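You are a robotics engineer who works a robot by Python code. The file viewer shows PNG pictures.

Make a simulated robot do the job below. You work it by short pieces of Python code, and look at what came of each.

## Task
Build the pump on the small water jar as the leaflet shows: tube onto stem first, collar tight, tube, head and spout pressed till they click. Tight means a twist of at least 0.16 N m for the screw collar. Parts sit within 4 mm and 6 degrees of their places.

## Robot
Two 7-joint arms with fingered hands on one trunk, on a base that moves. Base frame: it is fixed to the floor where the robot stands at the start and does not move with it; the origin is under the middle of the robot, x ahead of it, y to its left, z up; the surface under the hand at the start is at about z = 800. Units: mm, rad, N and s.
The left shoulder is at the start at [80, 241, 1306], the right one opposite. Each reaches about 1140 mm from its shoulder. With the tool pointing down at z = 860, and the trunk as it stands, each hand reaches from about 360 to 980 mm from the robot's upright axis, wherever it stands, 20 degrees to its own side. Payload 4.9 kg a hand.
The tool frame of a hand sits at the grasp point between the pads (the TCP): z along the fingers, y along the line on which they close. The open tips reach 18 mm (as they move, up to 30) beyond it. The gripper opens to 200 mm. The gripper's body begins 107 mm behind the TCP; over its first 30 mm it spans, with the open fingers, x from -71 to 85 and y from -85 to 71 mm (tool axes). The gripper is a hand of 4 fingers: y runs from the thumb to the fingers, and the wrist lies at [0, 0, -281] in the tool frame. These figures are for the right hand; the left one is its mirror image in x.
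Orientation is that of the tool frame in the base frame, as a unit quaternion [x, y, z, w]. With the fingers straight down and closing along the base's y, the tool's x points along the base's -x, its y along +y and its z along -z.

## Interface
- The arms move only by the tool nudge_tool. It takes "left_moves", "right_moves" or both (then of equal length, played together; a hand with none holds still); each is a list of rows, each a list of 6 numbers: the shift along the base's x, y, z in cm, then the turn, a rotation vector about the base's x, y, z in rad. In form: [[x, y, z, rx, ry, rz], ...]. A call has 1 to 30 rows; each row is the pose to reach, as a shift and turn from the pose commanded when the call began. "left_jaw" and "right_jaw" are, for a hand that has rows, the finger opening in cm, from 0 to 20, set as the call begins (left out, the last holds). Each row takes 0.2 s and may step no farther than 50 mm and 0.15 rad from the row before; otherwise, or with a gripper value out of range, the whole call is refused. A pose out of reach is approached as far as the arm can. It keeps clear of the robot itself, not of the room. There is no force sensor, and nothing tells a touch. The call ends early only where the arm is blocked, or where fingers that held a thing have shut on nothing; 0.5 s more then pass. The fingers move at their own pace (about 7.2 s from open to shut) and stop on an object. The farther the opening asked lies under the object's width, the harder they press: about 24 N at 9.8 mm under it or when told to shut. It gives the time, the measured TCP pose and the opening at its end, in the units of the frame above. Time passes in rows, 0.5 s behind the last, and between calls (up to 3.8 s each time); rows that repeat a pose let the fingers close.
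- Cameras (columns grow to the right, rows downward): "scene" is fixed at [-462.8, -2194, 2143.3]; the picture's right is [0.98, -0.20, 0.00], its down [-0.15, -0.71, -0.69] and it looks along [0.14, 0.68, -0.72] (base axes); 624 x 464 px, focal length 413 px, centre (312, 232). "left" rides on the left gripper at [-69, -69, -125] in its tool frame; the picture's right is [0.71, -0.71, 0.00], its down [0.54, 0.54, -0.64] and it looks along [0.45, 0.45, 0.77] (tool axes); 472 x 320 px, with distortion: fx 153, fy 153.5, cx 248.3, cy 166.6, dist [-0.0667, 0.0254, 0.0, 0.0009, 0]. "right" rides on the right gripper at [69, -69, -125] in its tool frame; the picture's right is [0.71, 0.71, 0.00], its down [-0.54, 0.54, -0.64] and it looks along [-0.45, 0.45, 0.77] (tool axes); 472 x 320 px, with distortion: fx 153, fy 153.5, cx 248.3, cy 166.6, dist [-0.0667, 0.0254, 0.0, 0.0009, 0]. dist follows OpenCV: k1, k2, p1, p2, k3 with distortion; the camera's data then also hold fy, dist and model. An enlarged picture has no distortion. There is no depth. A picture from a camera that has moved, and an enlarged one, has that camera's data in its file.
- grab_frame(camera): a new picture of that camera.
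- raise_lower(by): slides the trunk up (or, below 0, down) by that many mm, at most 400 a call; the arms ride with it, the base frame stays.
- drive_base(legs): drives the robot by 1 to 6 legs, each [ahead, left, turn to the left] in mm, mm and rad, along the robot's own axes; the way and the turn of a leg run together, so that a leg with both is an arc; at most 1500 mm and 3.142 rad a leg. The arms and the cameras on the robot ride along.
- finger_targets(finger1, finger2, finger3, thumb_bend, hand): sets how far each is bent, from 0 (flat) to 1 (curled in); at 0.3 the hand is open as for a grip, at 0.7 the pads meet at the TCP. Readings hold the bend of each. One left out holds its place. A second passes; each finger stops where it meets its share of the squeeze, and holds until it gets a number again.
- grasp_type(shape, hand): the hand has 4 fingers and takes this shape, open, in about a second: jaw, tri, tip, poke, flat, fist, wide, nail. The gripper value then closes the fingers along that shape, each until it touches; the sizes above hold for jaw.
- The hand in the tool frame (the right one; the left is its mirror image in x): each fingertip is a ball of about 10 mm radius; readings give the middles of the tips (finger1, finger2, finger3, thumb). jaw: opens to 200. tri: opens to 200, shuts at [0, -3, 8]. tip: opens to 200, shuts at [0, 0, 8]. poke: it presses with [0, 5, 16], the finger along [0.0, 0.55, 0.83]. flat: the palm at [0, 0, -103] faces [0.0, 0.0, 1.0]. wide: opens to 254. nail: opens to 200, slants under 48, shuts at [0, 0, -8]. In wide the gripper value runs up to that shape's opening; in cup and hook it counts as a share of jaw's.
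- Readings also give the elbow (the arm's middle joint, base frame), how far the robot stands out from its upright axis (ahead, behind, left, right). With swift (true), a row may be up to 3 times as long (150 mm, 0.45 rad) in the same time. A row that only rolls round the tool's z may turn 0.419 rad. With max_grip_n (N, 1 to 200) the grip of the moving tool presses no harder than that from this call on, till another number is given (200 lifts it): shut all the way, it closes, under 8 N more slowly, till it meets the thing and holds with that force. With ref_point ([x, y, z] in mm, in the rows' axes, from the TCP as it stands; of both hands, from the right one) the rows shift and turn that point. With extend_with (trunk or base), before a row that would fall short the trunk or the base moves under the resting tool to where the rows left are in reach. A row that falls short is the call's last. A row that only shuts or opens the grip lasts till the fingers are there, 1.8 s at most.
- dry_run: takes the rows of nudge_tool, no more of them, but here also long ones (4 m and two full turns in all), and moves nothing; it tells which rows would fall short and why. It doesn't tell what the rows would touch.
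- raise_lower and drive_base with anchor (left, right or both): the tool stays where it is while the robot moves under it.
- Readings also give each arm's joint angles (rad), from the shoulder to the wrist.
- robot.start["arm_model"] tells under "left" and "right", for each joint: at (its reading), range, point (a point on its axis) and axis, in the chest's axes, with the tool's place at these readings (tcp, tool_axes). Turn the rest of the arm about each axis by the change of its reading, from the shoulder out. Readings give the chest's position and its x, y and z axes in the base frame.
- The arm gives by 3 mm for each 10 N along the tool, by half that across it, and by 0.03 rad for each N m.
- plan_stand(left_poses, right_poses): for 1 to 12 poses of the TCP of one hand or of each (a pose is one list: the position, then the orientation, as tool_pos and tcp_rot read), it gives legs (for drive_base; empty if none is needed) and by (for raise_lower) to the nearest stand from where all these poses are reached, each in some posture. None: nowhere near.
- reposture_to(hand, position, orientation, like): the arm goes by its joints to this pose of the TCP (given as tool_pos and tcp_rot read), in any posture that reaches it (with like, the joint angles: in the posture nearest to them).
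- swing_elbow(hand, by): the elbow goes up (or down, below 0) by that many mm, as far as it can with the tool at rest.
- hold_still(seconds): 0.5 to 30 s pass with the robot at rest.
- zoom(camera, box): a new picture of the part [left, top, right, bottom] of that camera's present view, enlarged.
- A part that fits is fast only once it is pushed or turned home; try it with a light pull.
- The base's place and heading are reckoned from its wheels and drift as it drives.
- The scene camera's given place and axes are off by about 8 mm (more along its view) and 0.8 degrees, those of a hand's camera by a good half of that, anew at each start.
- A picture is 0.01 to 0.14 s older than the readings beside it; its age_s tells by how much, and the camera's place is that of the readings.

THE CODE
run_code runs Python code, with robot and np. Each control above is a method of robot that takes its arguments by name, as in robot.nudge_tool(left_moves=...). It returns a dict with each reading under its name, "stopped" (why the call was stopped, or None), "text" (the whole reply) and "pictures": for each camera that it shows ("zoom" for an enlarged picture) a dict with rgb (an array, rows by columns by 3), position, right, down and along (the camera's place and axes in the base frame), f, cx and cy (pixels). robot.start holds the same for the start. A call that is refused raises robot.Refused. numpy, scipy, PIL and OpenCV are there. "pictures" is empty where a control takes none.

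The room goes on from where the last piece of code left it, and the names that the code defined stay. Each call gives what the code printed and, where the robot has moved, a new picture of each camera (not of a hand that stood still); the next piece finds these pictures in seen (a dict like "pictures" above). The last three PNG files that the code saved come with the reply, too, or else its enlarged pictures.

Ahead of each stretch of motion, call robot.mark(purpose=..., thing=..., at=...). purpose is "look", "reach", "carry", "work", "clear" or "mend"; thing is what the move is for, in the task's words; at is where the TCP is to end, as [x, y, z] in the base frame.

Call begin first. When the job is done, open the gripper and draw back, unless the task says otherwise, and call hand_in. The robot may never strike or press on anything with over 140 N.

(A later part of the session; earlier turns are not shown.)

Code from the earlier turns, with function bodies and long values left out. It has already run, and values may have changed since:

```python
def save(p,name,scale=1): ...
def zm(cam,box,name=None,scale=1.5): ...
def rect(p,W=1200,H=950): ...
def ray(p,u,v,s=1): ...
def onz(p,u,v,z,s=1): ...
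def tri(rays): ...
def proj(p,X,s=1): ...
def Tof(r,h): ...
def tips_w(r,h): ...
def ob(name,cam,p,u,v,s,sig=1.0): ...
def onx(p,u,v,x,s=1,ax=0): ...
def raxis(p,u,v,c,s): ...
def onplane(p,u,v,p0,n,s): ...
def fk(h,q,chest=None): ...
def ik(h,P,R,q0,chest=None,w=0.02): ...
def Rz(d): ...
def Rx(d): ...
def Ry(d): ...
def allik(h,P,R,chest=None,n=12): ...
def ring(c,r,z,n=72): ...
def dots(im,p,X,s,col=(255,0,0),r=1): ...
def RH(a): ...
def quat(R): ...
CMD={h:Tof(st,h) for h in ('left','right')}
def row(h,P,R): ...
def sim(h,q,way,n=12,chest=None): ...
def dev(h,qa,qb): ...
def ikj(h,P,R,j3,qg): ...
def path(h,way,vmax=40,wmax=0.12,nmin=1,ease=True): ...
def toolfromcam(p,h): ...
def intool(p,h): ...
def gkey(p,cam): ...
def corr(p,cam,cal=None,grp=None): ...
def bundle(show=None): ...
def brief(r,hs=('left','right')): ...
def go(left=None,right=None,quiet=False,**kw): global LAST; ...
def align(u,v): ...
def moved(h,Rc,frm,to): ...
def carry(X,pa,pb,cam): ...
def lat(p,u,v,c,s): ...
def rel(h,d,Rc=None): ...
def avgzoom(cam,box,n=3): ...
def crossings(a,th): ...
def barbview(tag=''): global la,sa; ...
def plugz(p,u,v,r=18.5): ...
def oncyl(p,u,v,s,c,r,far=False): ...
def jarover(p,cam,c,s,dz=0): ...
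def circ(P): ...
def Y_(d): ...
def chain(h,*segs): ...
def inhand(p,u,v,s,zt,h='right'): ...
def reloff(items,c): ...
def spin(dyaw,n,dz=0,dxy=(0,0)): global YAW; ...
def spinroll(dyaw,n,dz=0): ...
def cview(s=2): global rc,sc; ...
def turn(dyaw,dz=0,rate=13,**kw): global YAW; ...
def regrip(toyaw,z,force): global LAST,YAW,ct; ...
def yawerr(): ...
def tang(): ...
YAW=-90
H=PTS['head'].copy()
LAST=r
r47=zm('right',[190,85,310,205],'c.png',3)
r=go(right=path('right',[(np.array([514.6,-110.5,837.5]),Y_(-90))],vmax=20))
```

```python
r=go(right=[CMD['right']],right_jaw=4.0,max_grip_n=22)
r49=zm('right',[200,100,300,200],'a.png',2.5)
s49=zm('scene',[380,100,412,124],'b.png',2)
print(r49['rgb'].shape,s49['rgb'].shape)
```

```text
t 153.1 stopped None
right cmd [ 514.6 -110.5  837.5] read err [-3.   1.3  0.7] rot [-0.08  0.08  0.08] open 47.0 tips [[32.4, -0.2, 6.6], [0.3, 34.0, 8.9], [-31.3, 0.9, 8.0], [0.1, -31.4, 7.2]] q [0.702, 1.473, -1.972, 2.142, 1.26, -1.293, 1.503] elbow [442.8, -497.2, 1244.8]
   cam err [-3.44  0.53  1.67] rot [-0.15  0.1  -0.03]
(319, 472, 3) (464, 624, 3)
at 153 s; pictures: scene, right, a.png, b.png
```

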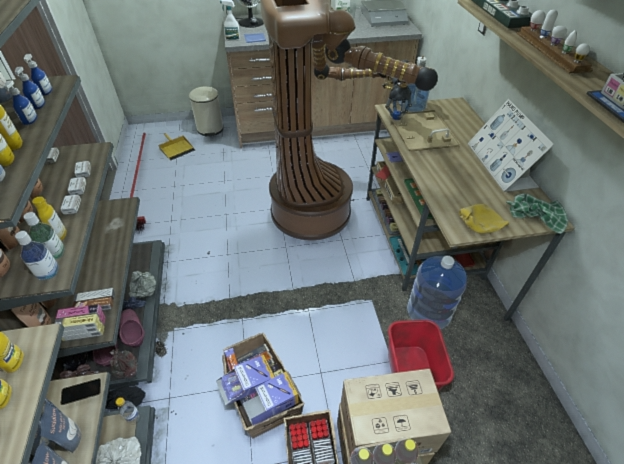

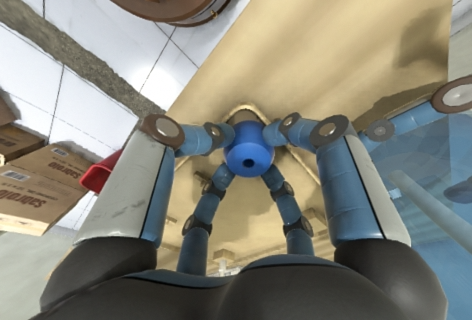

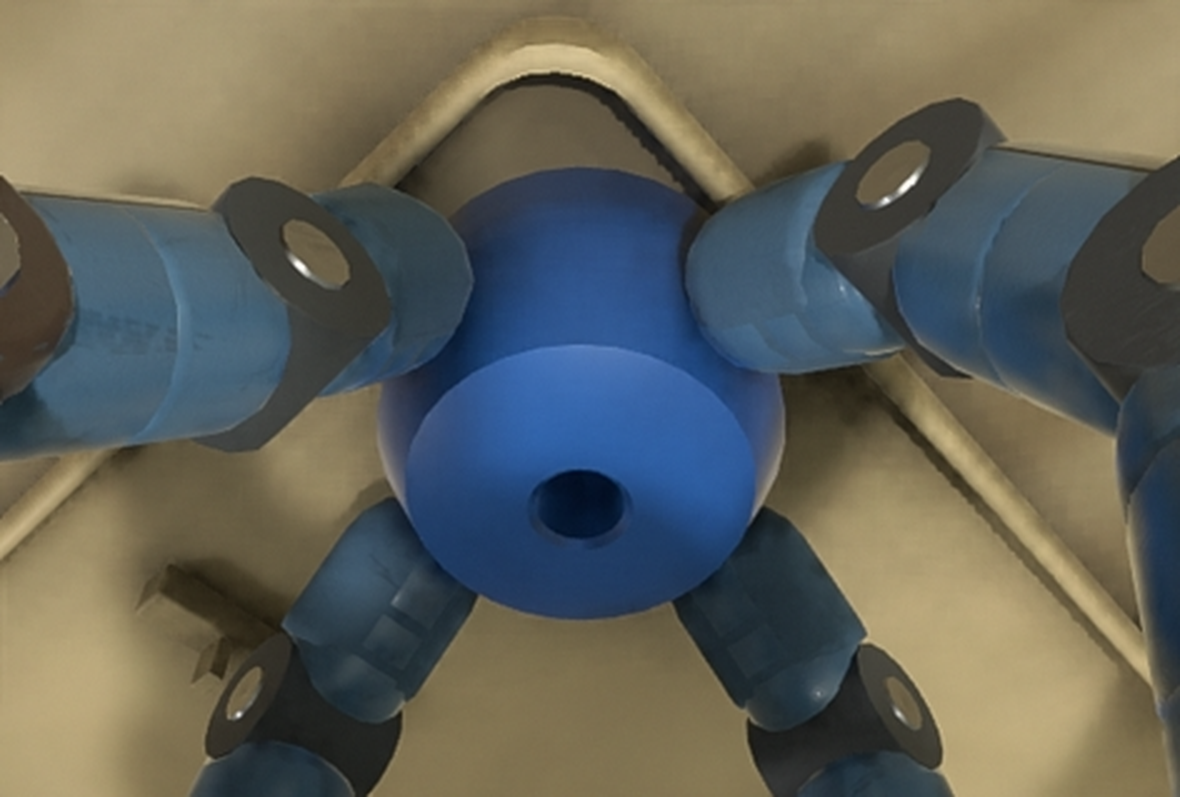

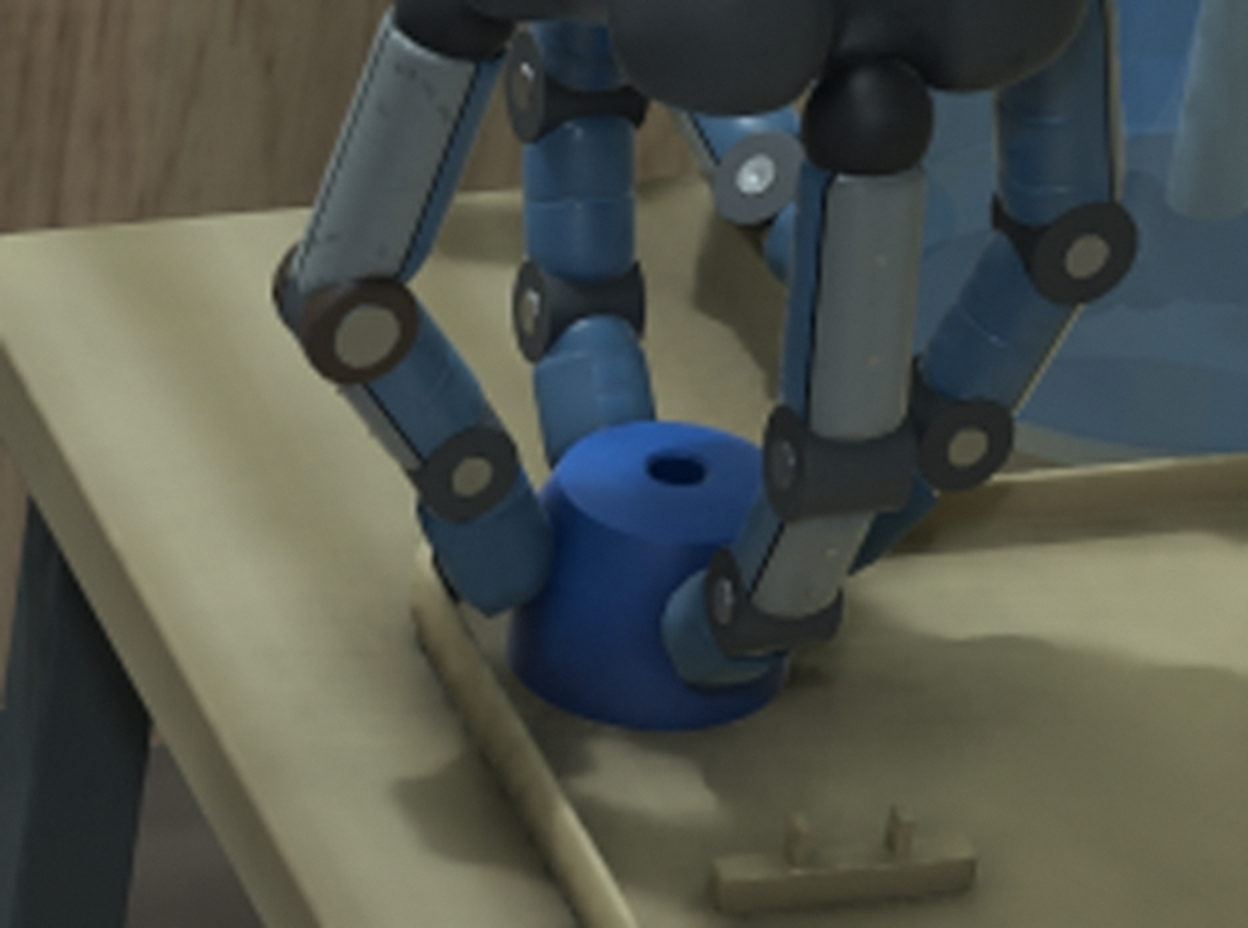

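```python
print(inhand(r49,581,506,2.5,838.2-844.4))
robot.mark(purpose="carry",thing="head",at=[665,1,1165])
pp=path('right',[(np.array([514.6,-110.5,860]),Y_(-90))],vmax=8,ease=False)
sv=CMD['right'];CMD['right']=pp[-1]
pp+=path('right',[(np.array([514.6,-110.5,1030]),Y_(-90)),(np.array([560,-78,1170]),Y_(-45)),(np.array([667.3,-0.3,1228]),Y_(15))],vmax=36,wmax=0.13)
CMD['right']=sv
print(len(pp))
d=robot.dry_run(right_moves=[[float(x) for x in row('right',*p)] for p in pp[:30]]);print(d['text'][:400])
```

```text
[ 0.6   0.88 -6.2 ]
24
every row is in reach
right fingertips at the last pose, as now bent (base frame): [[633.0, -8.0, 1221.0], [656.0, 34.0, 1220.0], [696.0, 9.0, 1220.0], [673.0, -29.0, 1220.0]]
at 153 s; pictures: scene
```

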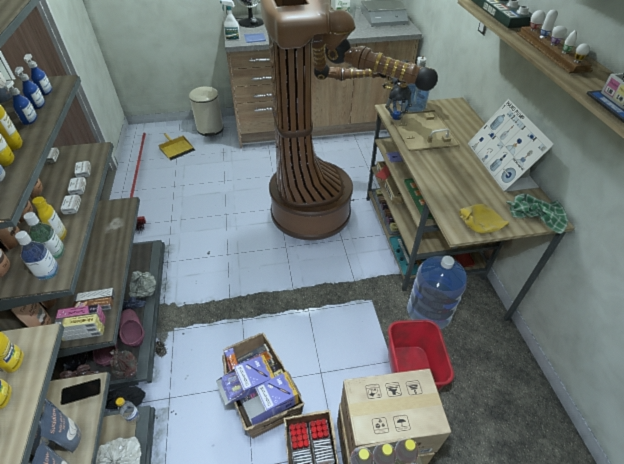

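```python
ct=np.array([0.6,0.88,0]);off=Y_(15)@ct;print(off)
pp=path('right',[(np.array([514.6,-110.5,860]),Y_(-90))],vmax=8,ease=False)
sv=CMD['right'];CMD['right']=pp[-1]
pp+=path('right',[(np.array([514.6,-110.5,1030]),Y_(-90)),(np.array([560,-78,1170]),Y_(-45)),(np.array([667.2,-0.3,1228])-off,Y_(15))],vmax=36,wmax=0.13)
CMD['right']=sv
r=go(right=pp);YAW=15
r50=zm('right',[190,95,310,185],'a.png',2.5)
s50=zm('scene',[403,36,443,72],'b.png',2)
l50=zm('left',[0,110,160,220],'c.png',2.5)
```

```text
[-0.81  0.69  0.  ]
t 158.4 stopped None
right cmd [ 668.01   -0.99 1228.  ] read err [-1.81 -0.11  1.3 ] rot [ 0.13 -0.1  -0.07] open 48.7 tips [[32.4, -0.2, 6.6], [0.5, 34.1, 6.9], [-32.9, 0.0, 7.6], [-0.6, -32.0, 8.6]] q [0.4, 1.829, -1.377, 1.592, 1.833, -1.747, -0.59] elbow [493.4, -372.4, 1427.5]
   cam err [-1.45 -0.02  0.93] rot [ 0.09 -0.12 -0.14]
at 158 s; pictures: scene, right, a.png, b.png, c.png
```

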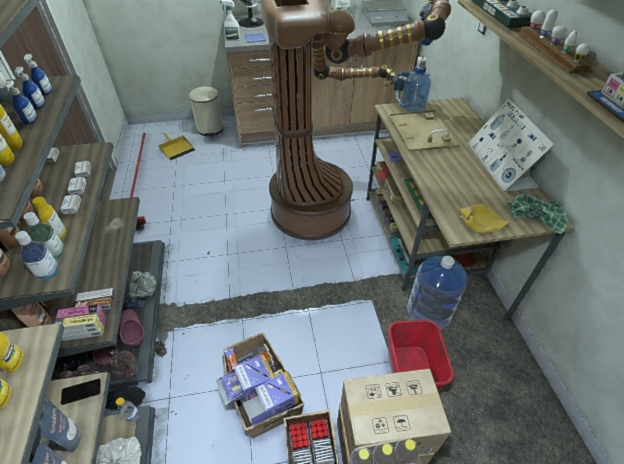

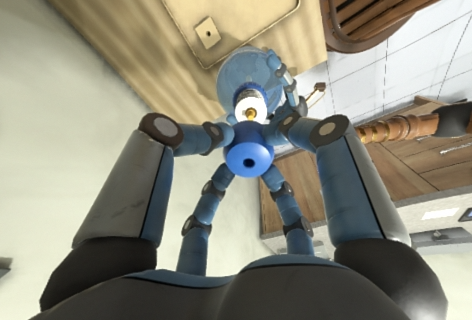

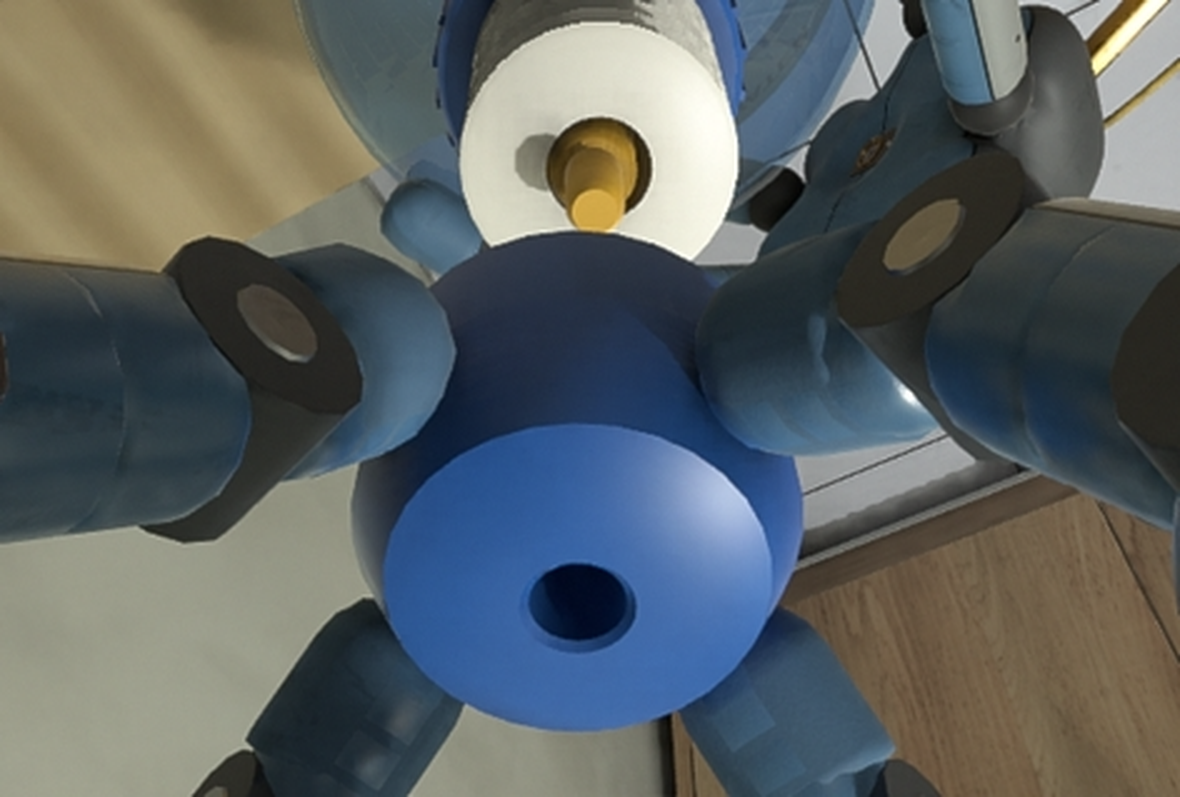

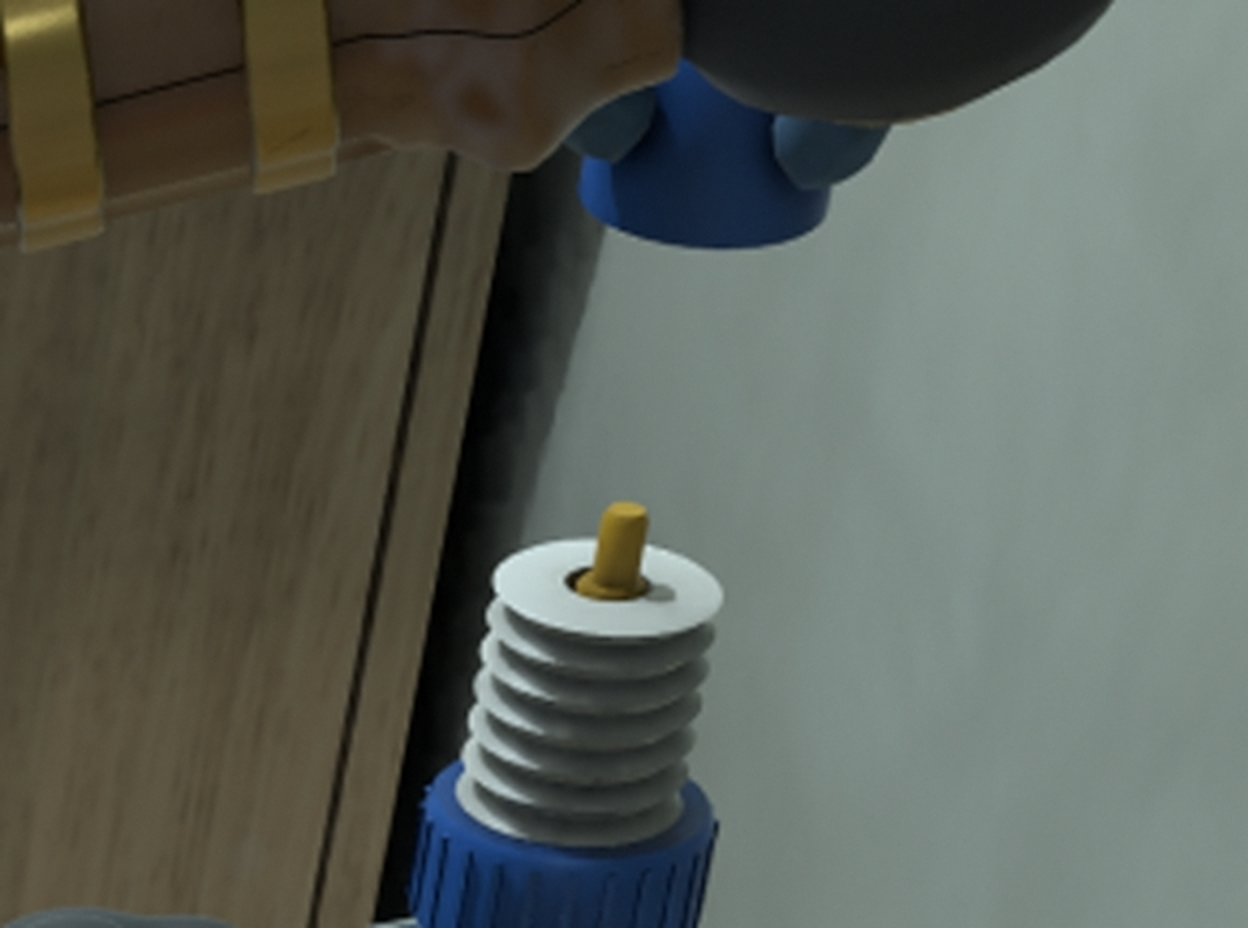

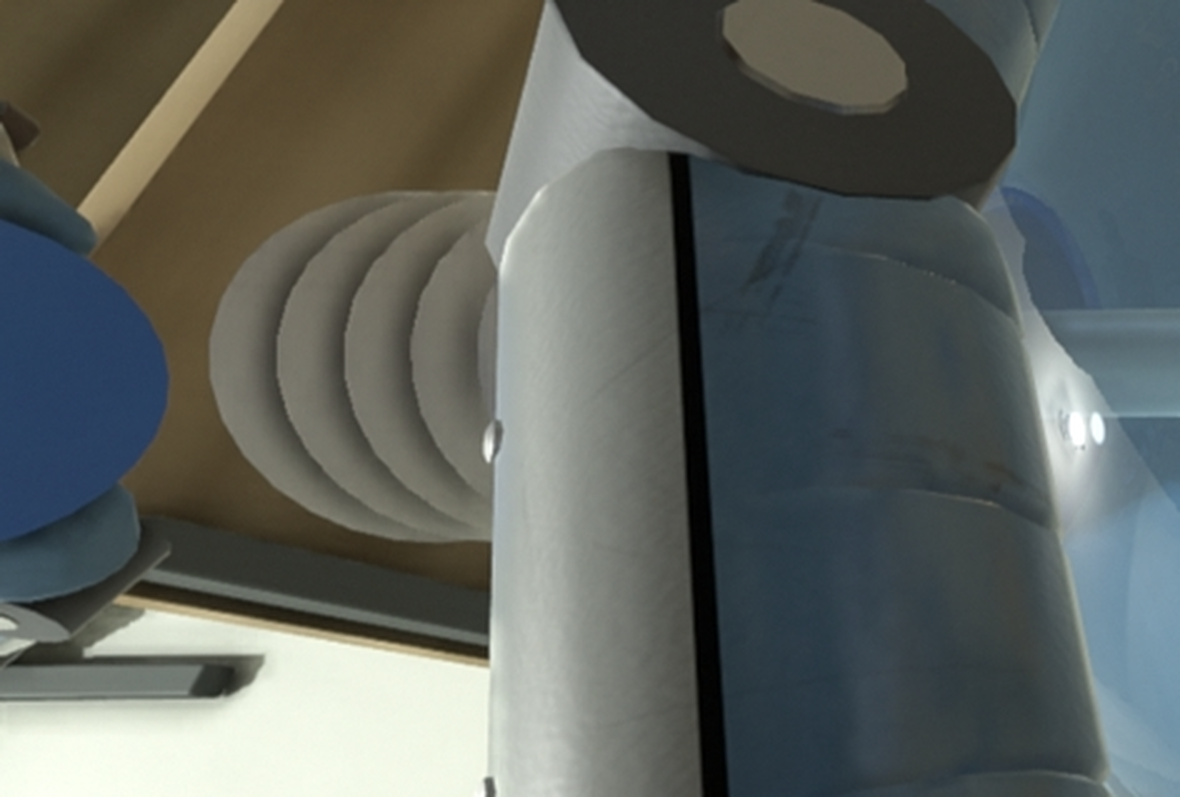

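```python
r51=zm('right',[211,85,290,138],'a.png',3)
l51=zm('left',[0,110,30,220],'c.png',3)
print(inhand(r50,596,209,2.5,1229.1-1126),inhand(r50,579,607,2.5,-6.2))
```

```text
[  2.22   2.82 103.1 ] [ 0.43  0.87 -6.2 ]
at 158 s; pictures: a.png, c.png
```

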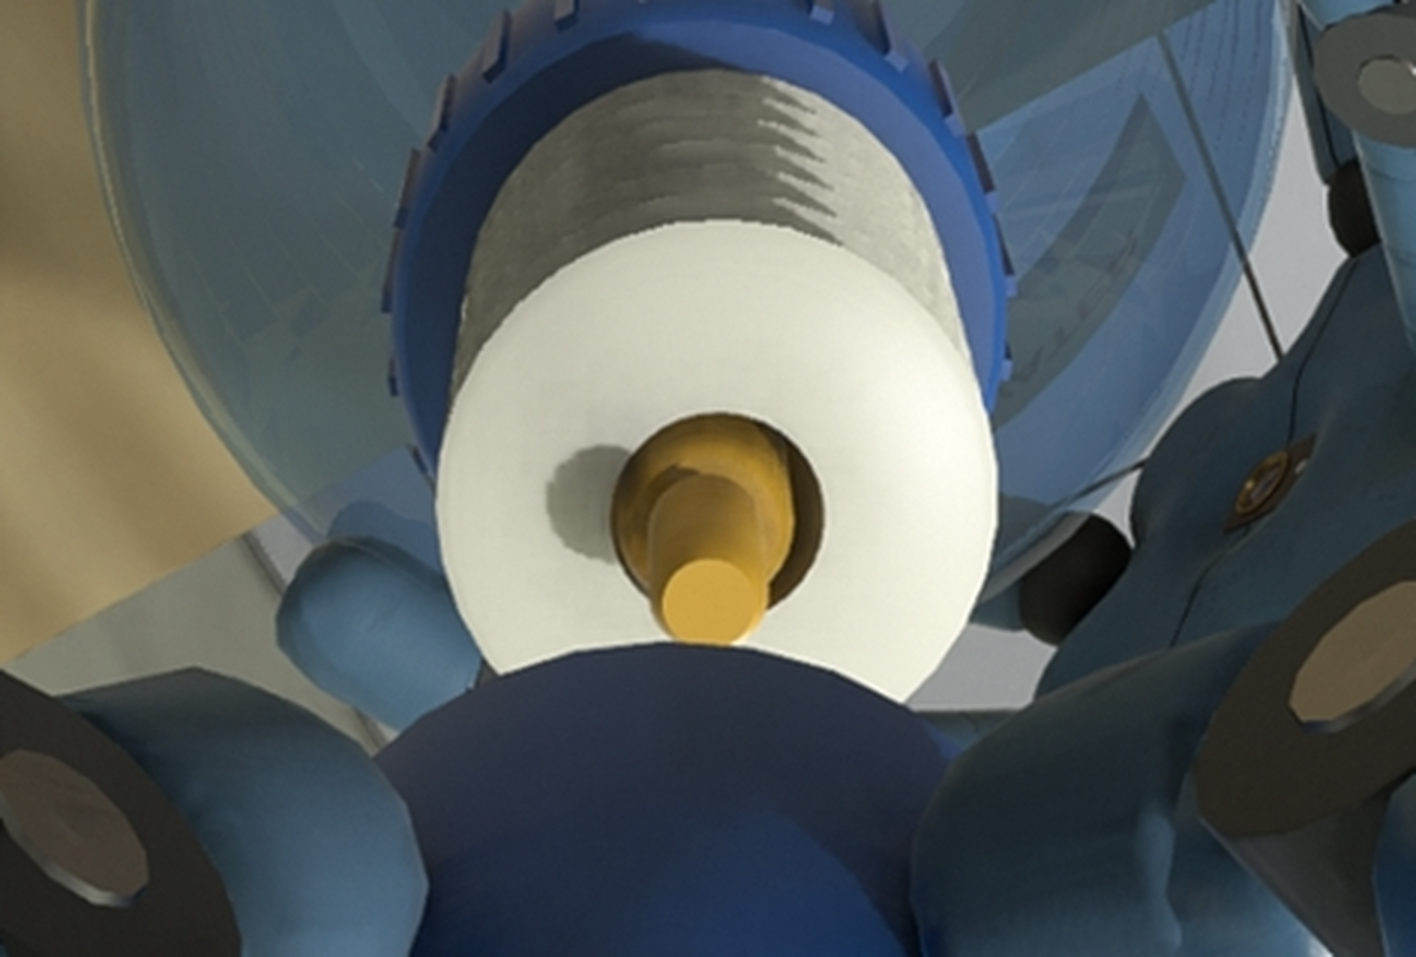

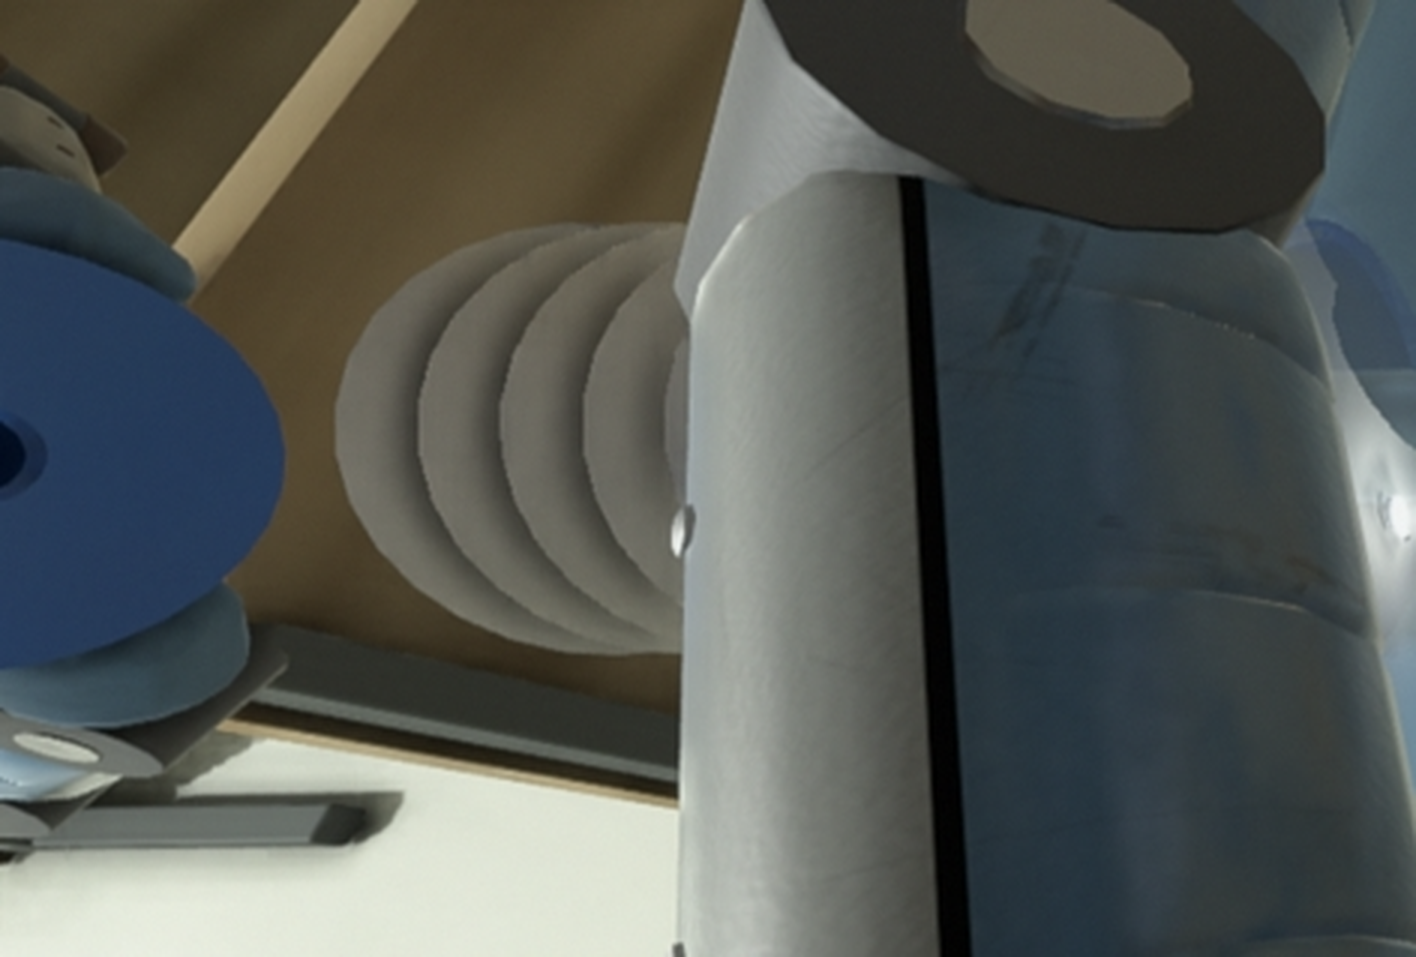

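```python
from scipy.ndimage import map_coordinates, gaussian_filter
def edgefit(P,c,r,z,angs,w=1.5,sign=0,chan=None,it=2,fixr=False):
    """fit a horizontal circle at height z to image edges; P corrected picture"""
    im=P.get('f32',P['rgb']).astype(float); im=np.stack([gaussian_filter(im[...,k],0.7) for k in range(3)],-1)
    c=np.array(c[:2],float)
    for _ in range(it):
        pts=[]
        for a in np.radians(angs):
            t=np.linspace(-w,w,61);X=np.c_[c[0]+(r+t)*np.cos(a),c[1]+(r+t)*np.sin(a),np.full(61,z)]
            uv=proj(P,X)-0.5
            if uv.min()<1 or uv[:,0].max()>im.shape[1]-2 or uv[:,1].max()>im.shape[0]-2: continue
            v=np.stack([map_coordinates(im[...,k],[uv[:,1],uv[:,0]],order=3) for k in range(3)],-1)
            g=np.linalg.norm(np.gradient(v,axis=0),axis=1);k=g.argmax()
            if 1<k<59: pts.append(X[k])
        pts=np.array(pts)
        from scipy.optimize import least_squares
        f=lambda x:np.linalg.norm(pts[:,:2]-x[:2],axis=1)-(r if fixr else x[2])
        s=least_squares(f,np.r_[c,r],loss='soft_l1',f_scale=0.1);c=s.x[:2];r=r if fixr else s.x[2]
    return c,round(float(r),2),len(pts),round(float(np.median(np.abs(f(s.x)))),2)
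P=corr(r51,'right')
tip=onz(P,712,602,1126,3);print('tip',tip,edgefit(P,tip,4.4,1126,np.r_[160:330:8],w=0.8))
bc=onz(P,718,518,1108,3);print('bel',bc,edgefit(P,bc,26.5,1108,np.r_[120:370:5]),edgefit(P,bc,10,1108,np.r_[120:370:5]))
print('shoulder',circ([onz(P,u,v,1110,3) for u,v in [(620,520),(795,520),(780,565),(640,570)]]))
PL=corr(l51,'left')
print('left bel',edgefit(PL,bc,26.5,1108,np.r_[65:235:5],w=2.5),edgefit(PL,bc,26.5,1108,np.r_[65:235:5],w=2.5,fixr=True))
print('left head',edgefit(PL,(665.5,-0.5),26.8,1197,np.r_[-130:70:5],w=3,it=3))
PS=corr(s50,'scene')
print('scene tip',raxis(PS,627,511,tip,2),'bel',edgefit(PS,bc,26.5,1108,np.r_[0:360:8],w=3),raxis(PS,608,587,bc,2),'head',edgefit(PS,(665.5,-0.5),26.8,1197,np.r_[155:330:5],w=4,it=3))
P=corr(r50,'right')
print('head top',edgefit(P,(665.5,-0.5),21.5,1232.4,np.r_[0:360:5]),'hole',edgefit(P,(665.5,-0.5),6.5,1235.3,np.r_[180:300:5]),'bottom',edgefit(P,(665.5,-0.5),26.8,1197,np.r_[200:282:3],fixr=True))
```

```text
tip [ 663.9     1.56 1126.  ] (array([664.24,   1.65]), 4.01, 19, 0.01)
bel [ 663.18    1.62 1108.  ] (array([663.21,   1.47]), 25.49, 49, 0.05) (array([663.36,   1.81]), 9.74, 50, 0.01)
shoulder (array([663.58,   0.42]), 7.91, 0.04)
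left bel (array([663.53,   2.34]), 25.49, 34, 0.01) (array([664.52,   1.66]), 26.5, 34, 0.17)
left head (array([668.36,   0.89]), 27.31, 33, 0.03)
scene tip (0.52, 1125.7) bel (array([663.77,   2.01]), 25.47, 42, 0.25) (0.32, 1108.5) head (array([663.91,  -5.47]), 26.62, 35, 0.17)
head top (array([666.15,  -0.24]), 21.99, 71, 0.09) hole (array([665.56,  -0.98]), 5.37, 24, 0.01) bottom (array([666.11,  -0.48]), 26.8, 28, 0.05)
at 158 s; pictures: none, as the robot has not moved
```

```python
r=go(right=path('right',[rel('right',[-2.5,1.1,-64.5])],vmax=20))
r52=zm('right',[205,100,295,161],'a.png',3)
s52=zm('scene',[405,48,437,72],'b.png',2)
l52=zm('left',[0,125,60,205],'c.png',3)
r53=zm('right',[190,105,310,185])
```

```text
t 160.1 stopped None
right cmd [ 665.51    0.11 1163.5 ] read err [-0.91  0.49  1.3 ] rot [ 0.01 -0.11 -0.41] open 48.8 tips [[32.4, -0.2, 6.6], [0.5, 34.1, 6.9], [-32.9, 0.0, 7.6], [-0.6, -32.0, 8.6]] q [0.414, 1.752, -1.438, 1.663, 1.759, -1.679, -0.557] elbow [496.1, -377.9, 1392.7]
   cam err [-1.6   0.48  2.37] rot [ 0.18 -0.12 -0.37]
at 160 s; pictures: scene, right, a.png, b.png, c.png
```

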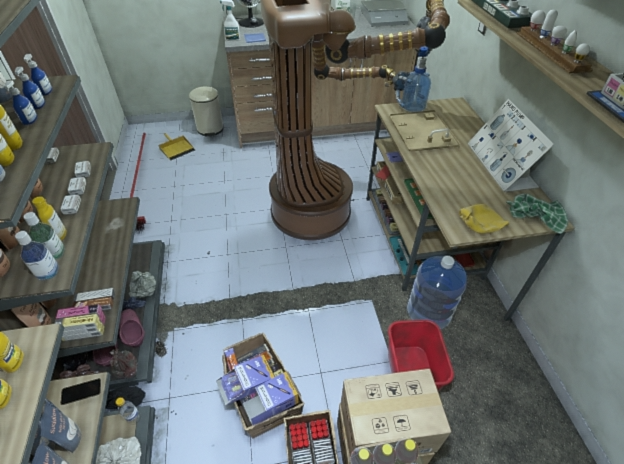

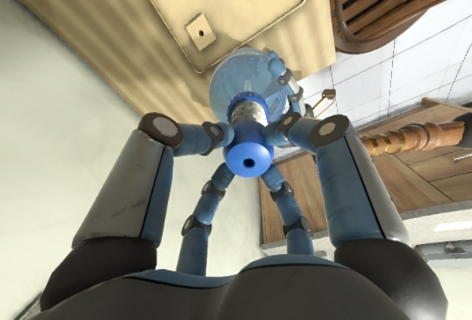

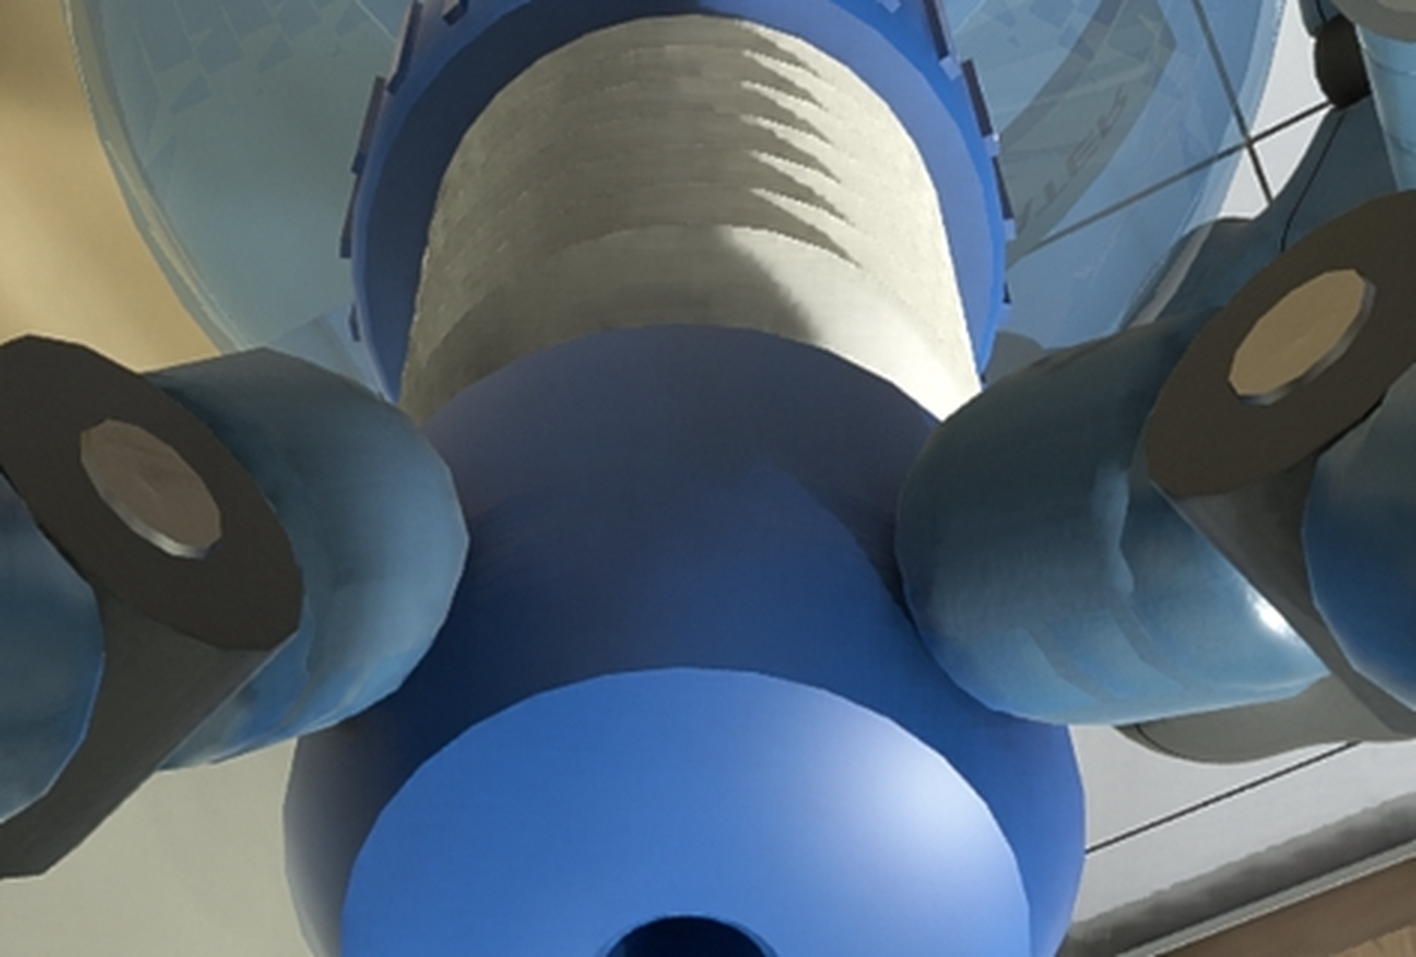

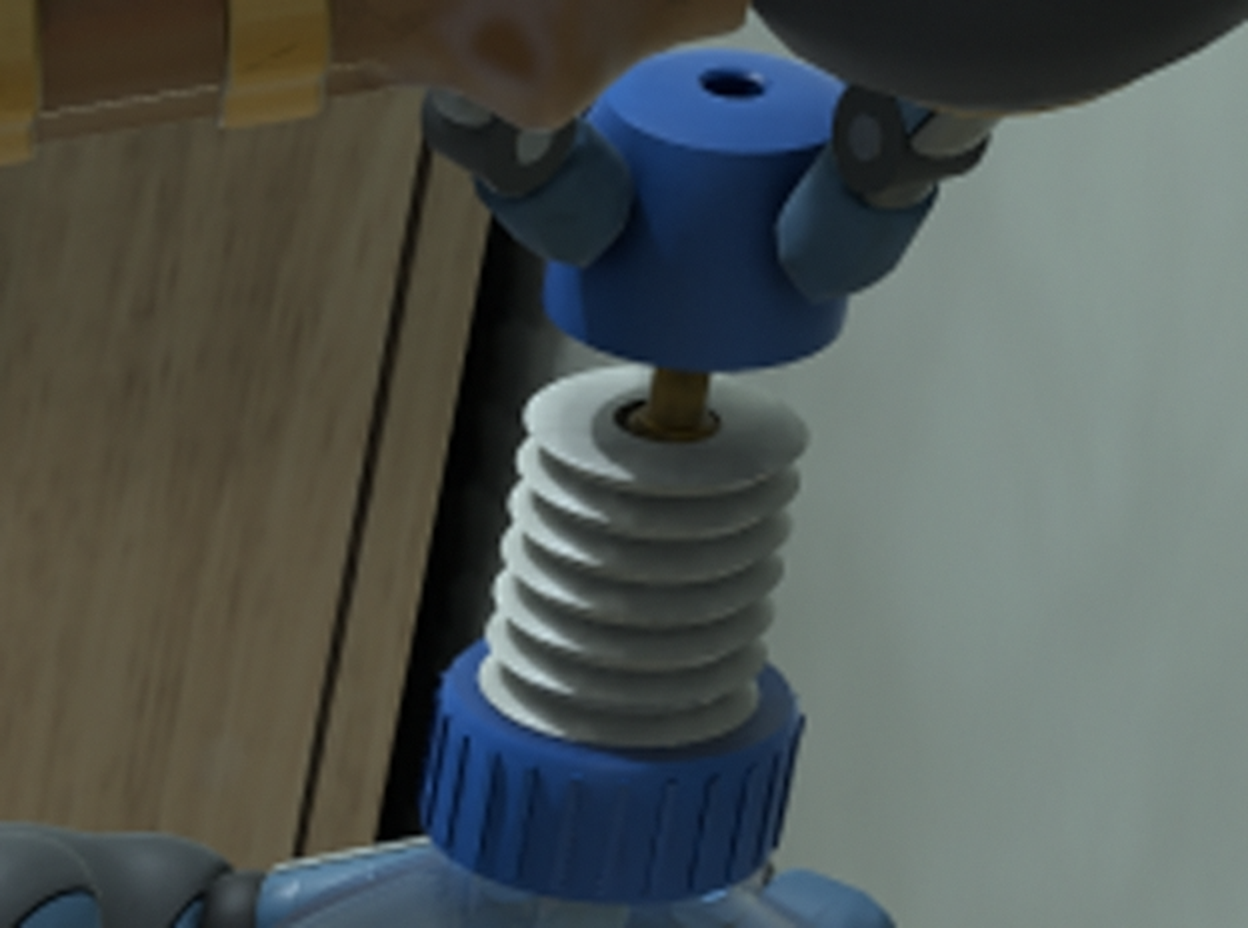

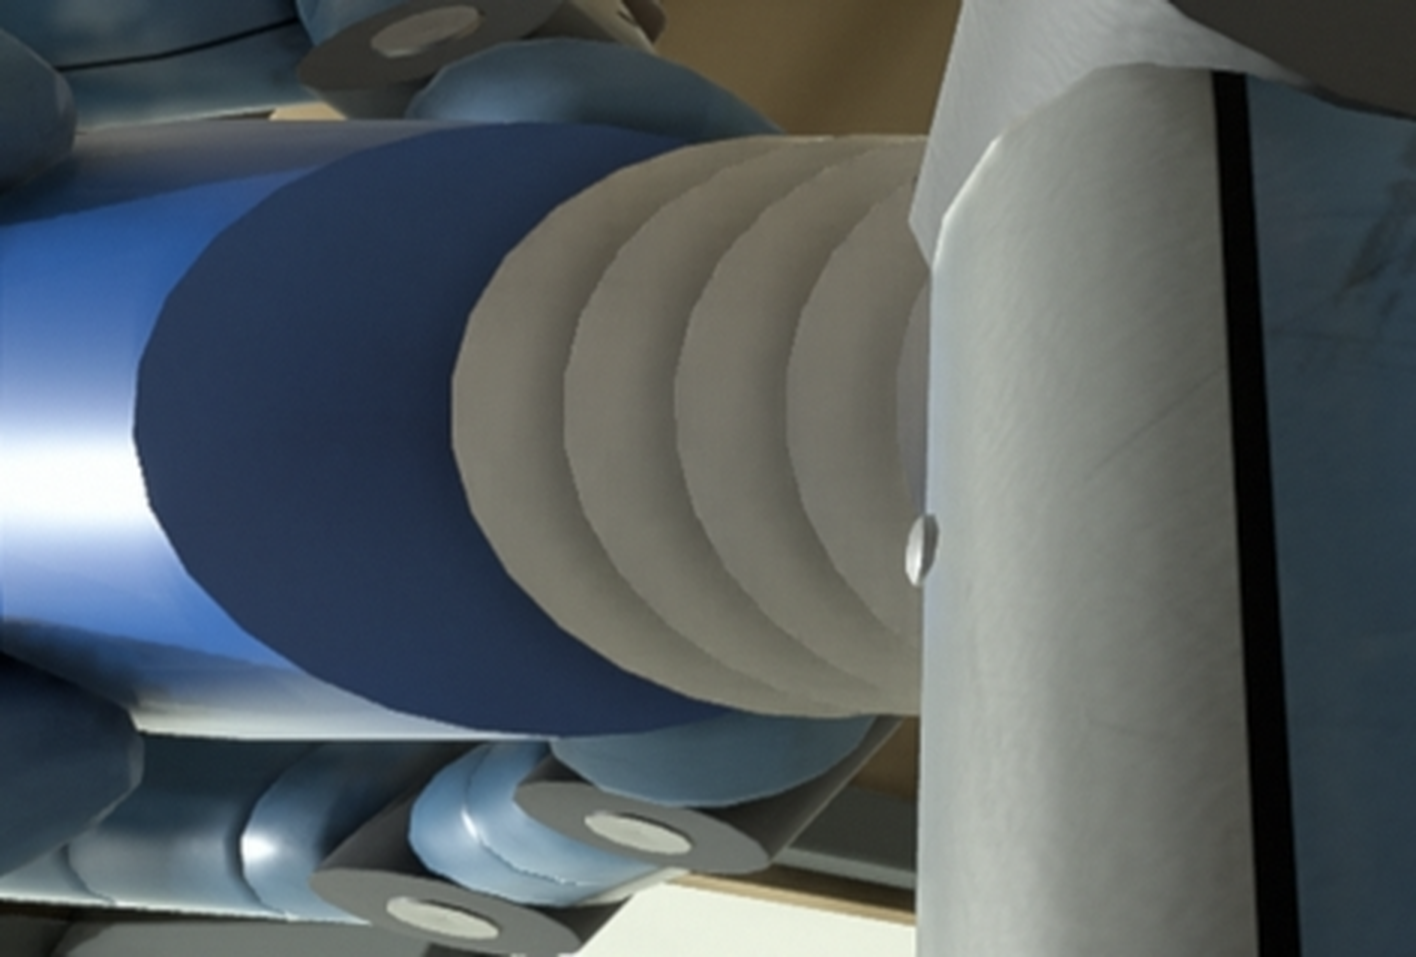

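```python
m=np.array([.866,-.5]);n=np.array([.5,.866])
PL=corr(l52,'left')
b=edgefit(PL,(663.5,2.3),25.5,1108,np.r_[75:232:4],w=1.2);print('left bel',b)
for z in (1130,1131,1132,1133):
    h=edgefit(PL,(664.5,2),27,z,np.r_[70:235:4],w=2,it=3);print(z,'left head',h,(h[0]-b[0])@m,(h[0]-b[0])@n)
P=corr(r52,'right')
b=edgefit(P,(663.2,1.5),25.5,1108,np.r_[175:300:3],w=1.2,fixr=True,it=3);print('right bel',b)
for z in (1131,1133):
    h=edgefit(P,(664.2,1.5),27,z,np.r_[200:282:2],w=2,fixr=True,it=3);print(z,'right head',h,(h[0]-b[0])@m,(h[0]-b[0])@n)
print('sil',raxis(P,403,395,b[0],3),raxis(P,979,385,b[0],3))
PS=corr(s52,'scene')
b=edgefit(PS,(663.7,2),25.5,1108,np.r_[150:340:5],w=2,fixr=True);print('scene bel',b)
for z in (1131,1133):
    h=edgefit(PS,(664.5,1.5),27,z,np.r_[155:330:4],w=3,it=3);print(z,'scene head',h,(h[0]-b[0])@m,(h[0]-b[0])@n)
print(raxis(PS,679.5,385,b[0],2),raxis(PS,731,82,b[0],2))
print('tip-bel',np.array([.95,.1])@m,np.array([.95,.1])@n)
```

```text
left bel (array([663.53,   2.32]), 25.52, 40, 0.04)
1130 left head (array([664.42,   2.15]), 27.01, 42, 0.06) 0.8564910039103425 0.2920491113218753
1131 left head (array([665.09,   1.78]), 27.14, 42, 0.06) 1.6242125673140264 0.3112634379320014
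1132 left head (array([665.76,   1.42]), 27.27, 42, 0.06) 2.3823215792931114 0.3296700666251221
1133 left head (array([666.41,   1.05]), 27.39, 42, 0.06) 3.130162910061172 0.33710194131372073
right bel (array([663.5 ,   2.99]), 25.5, 30, 0.24)
1131 right head (array([664.34,   2.23]), 27.0, 41, 0.06) 1.1061325222852478 -0.24503516424613275
1133 right head (array([663.9 ,   1.49]), 27.0, 41, 0.07) 1.0917812991576952 -1.0984719419808338
sil (25.9, 1099.1) (-24.91, 1096.3)
scene bel (array([663.07,   1.63]), 25.5, 29, 0.21)
1131 scene head (array([661.83,  -1.76]), 26.44, 44, 0.15) 0.6153035080647553 -3.5605790741073857
1133 scene head (array([662.25,  -1.88]), 27.19, 29, 0.56) 1.0480891826163075 -3.4558144727650544
(1.02, 1115.8) (-0.42, 1170.0)
tip-bel 0.7726999999999999 0.5616
at 160 s; pictures: none, as the robot has not moved
```

```python
robot.mark(purpose="work",thing="head",at=[664.5,1,1141])
r=go(right=path('right',[rel('right',[0.25,0.1,-11])],vmax=2.8,ease=False))
s53=zm('scene',[405,48,437,72],'b.png',2)
l53=zm('left',[0,125,60,205],'c.png',2)
PL=corr(l53,'left')
b=edgefit(PL,(663.5,2.3),25.5,1108,np.r_[75:232:4],w=1.2);print('left bel',b)
for z in (1118,1119,1121,1123,1126):
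    h=edgefit(PL,(664.5,2),27,z,np.r_[70:235:4],w=2,it=3);print(z,'left head',h,(h[0]-b[0])@m,(h[0]-b[0])@n)
```

```text
t 161.4 stopped None
right cmd [ 665.76    0.21 1152.5 ] read err [-1.76  1.39  1.9 ] rot [ 0.14 -0.21 -0.3 ] open 48.3 tips [[32.4, -0.2, 6.6], [0.5, 34.1, 6.9], [-33.0, -0.9, 6.6], [-0.6, -32.0, 8.6]] q [0.414, 1.738, -1.445, 1.669, 1.745, -1.672, -0.553] elbow [501.7, -379.7, 1386.8]
   cam err [-2.37  1.09  2.27] rot [ 0.22 -0.17 -0.22]
left bel (array([663.38,   1.98]), 25.54, 40, 0.04)
1118 left head (array([662.96,   3.62]), 26.79, 40, 0.06) -1.187317905858317 1.2068556843284495
1119 left head (array([663.64,   3.24]), 26.9, 40, 0.06) -0.4093699421349468 1.2201071894417521
1121 left head (array([665.06,   2.47]), 27.2, 40, 0.06) 1.2049176728647906 1.265044308808102
1123 left head (array([666.43,   1.71]), 27.46, 40, 0.05) 2.775290683627687 1.2907257932276508
1126 left head (array([668.57,   0.57]), 27.89, 40, 0.04) 5.194336448766138 1.3702695030946885
at 161 s; pictures: scene, right, b.png, c.png
```

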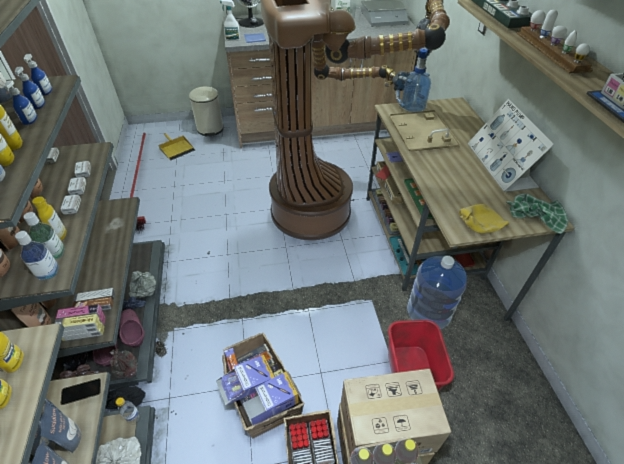

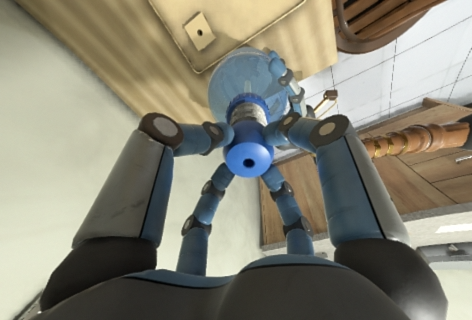

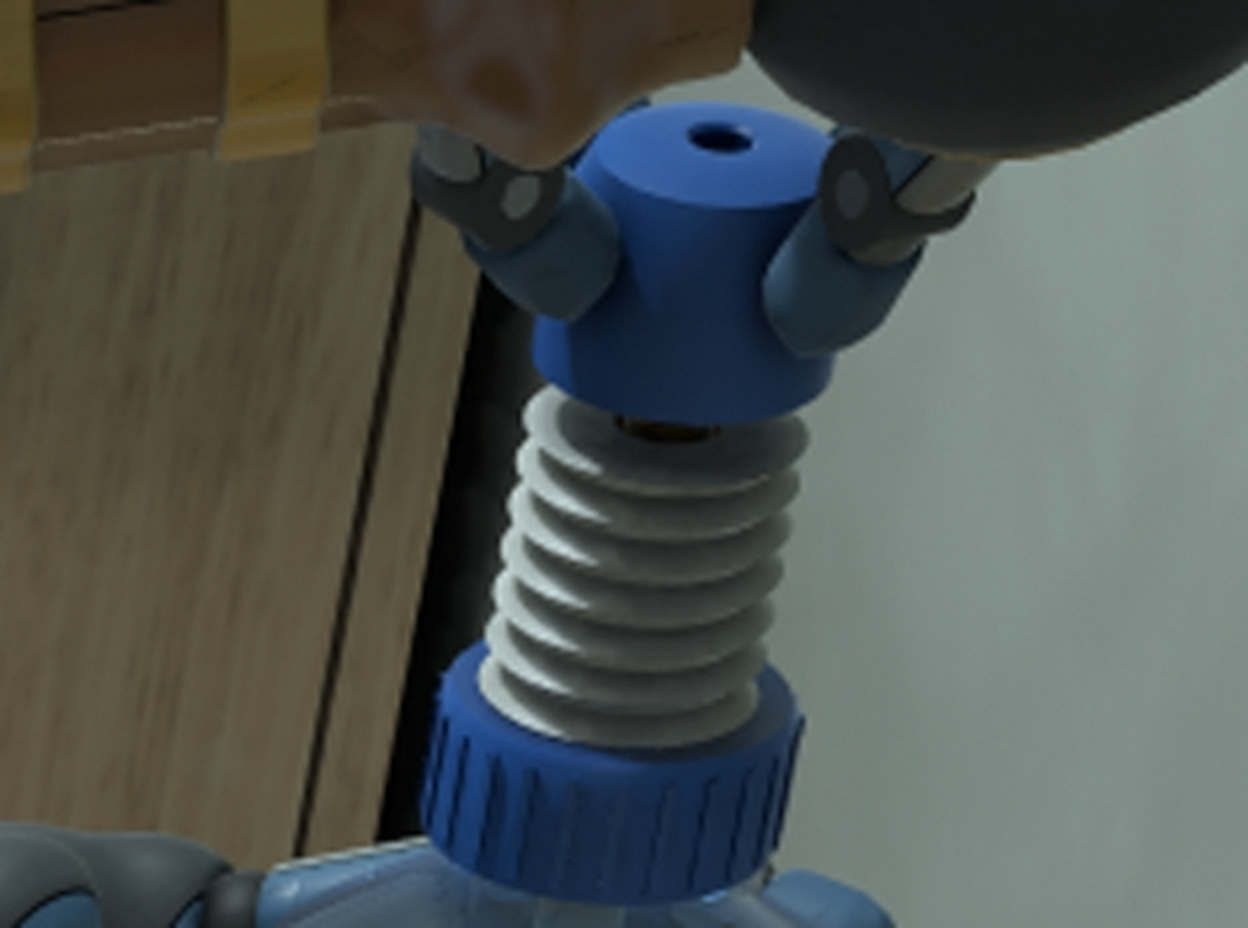

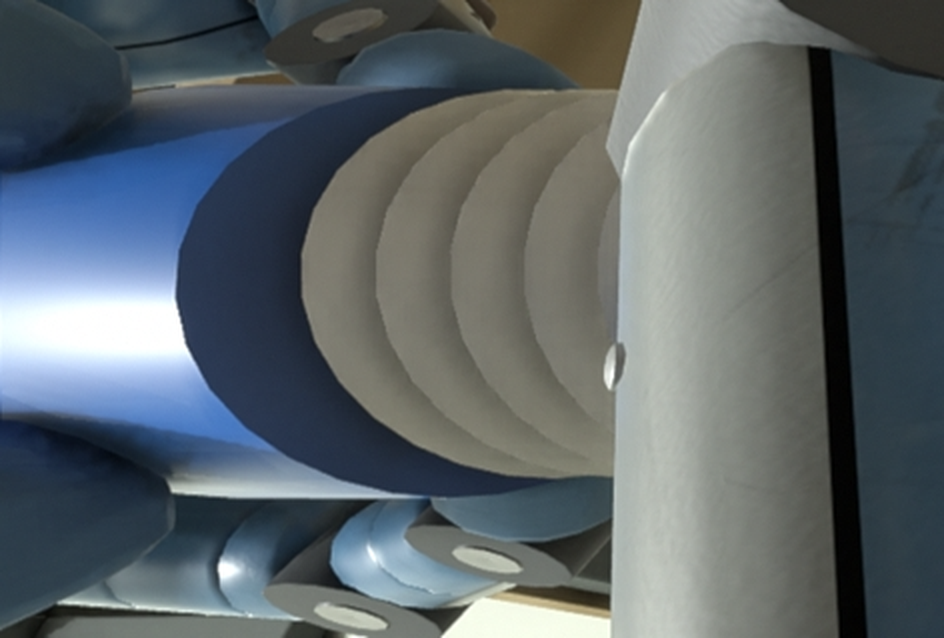

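```python
r=go(right=path('right',[rel('right',[0.2,-0.5,-19])],vmax=3.2,ease=False))
def headchk(zs=(1107,1108,1110,1112)):
    global s54,l54,r54
    s54=zm('scene',[405,48,437,72],'b.png',2)
    l54=zm('left',[0,125,60,205],'c.png',2)
    r54=zm('right',[190,95,310,185],'a.png',2.5)
    PL=corr(l54,'left')
    b=edgefit(PL,(663.5,2.3),25.5,1108,np.r_[75:232:4],w=0.8);print('left bel',b)
    for z in zs:
        h=edgefit(PL,(664.3,2.4),27,z,np.r_[70:235:4],w=1,it=3);print(z,'left head',h,(h[0]-b[0])@m,(h[0]-b[0])@n)
headchk()
```

```text
t 163.1 stopped None
right cmd [ 665.96   -0.29 1133.5 ] read err [-1.06  0.59  8.3 ] rot [ 0.16 -0.33 -0.3 ] open 48.9 tips [[31.7, 0.2, 6.0], [-0.6, 33.4, 6.6], [-33.0, -0.9, 6.6], [-0.2, -32.0, 7.5]] q [0.415, 1.733, -1.466, 1.674, 1.737, -1.651, -0.555] elbow [501.9, -381.4, 1383.4]
   cam err [-2.18 -0.01  9.23] rot [ 0.13 -0.39 -0.22]
left bel (array([664.14,   1.15]), 26.15, 39, 0.07)
1107 left head (array([666.53,   1.46]), 28.48, 36, 0.22) 1.9148476471994162 1.4699161788074444
1108 left head (array([666.85,   1.2 ]), 28.39, 36, 0.25) 2.3205175115031063 1.405633804577353
1110 left head (array([665.44,   2.39]), 27.43, 31, 0.4) 0.5078820150090329 1.7265934469477926
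1112 left head (array([663.86,   3.15]), 26.75, 34, 0.5) -1.2432962846399187 1.5970383117206697
at 163 s; pictures: scene, right, b.png, c.png, a.png
```

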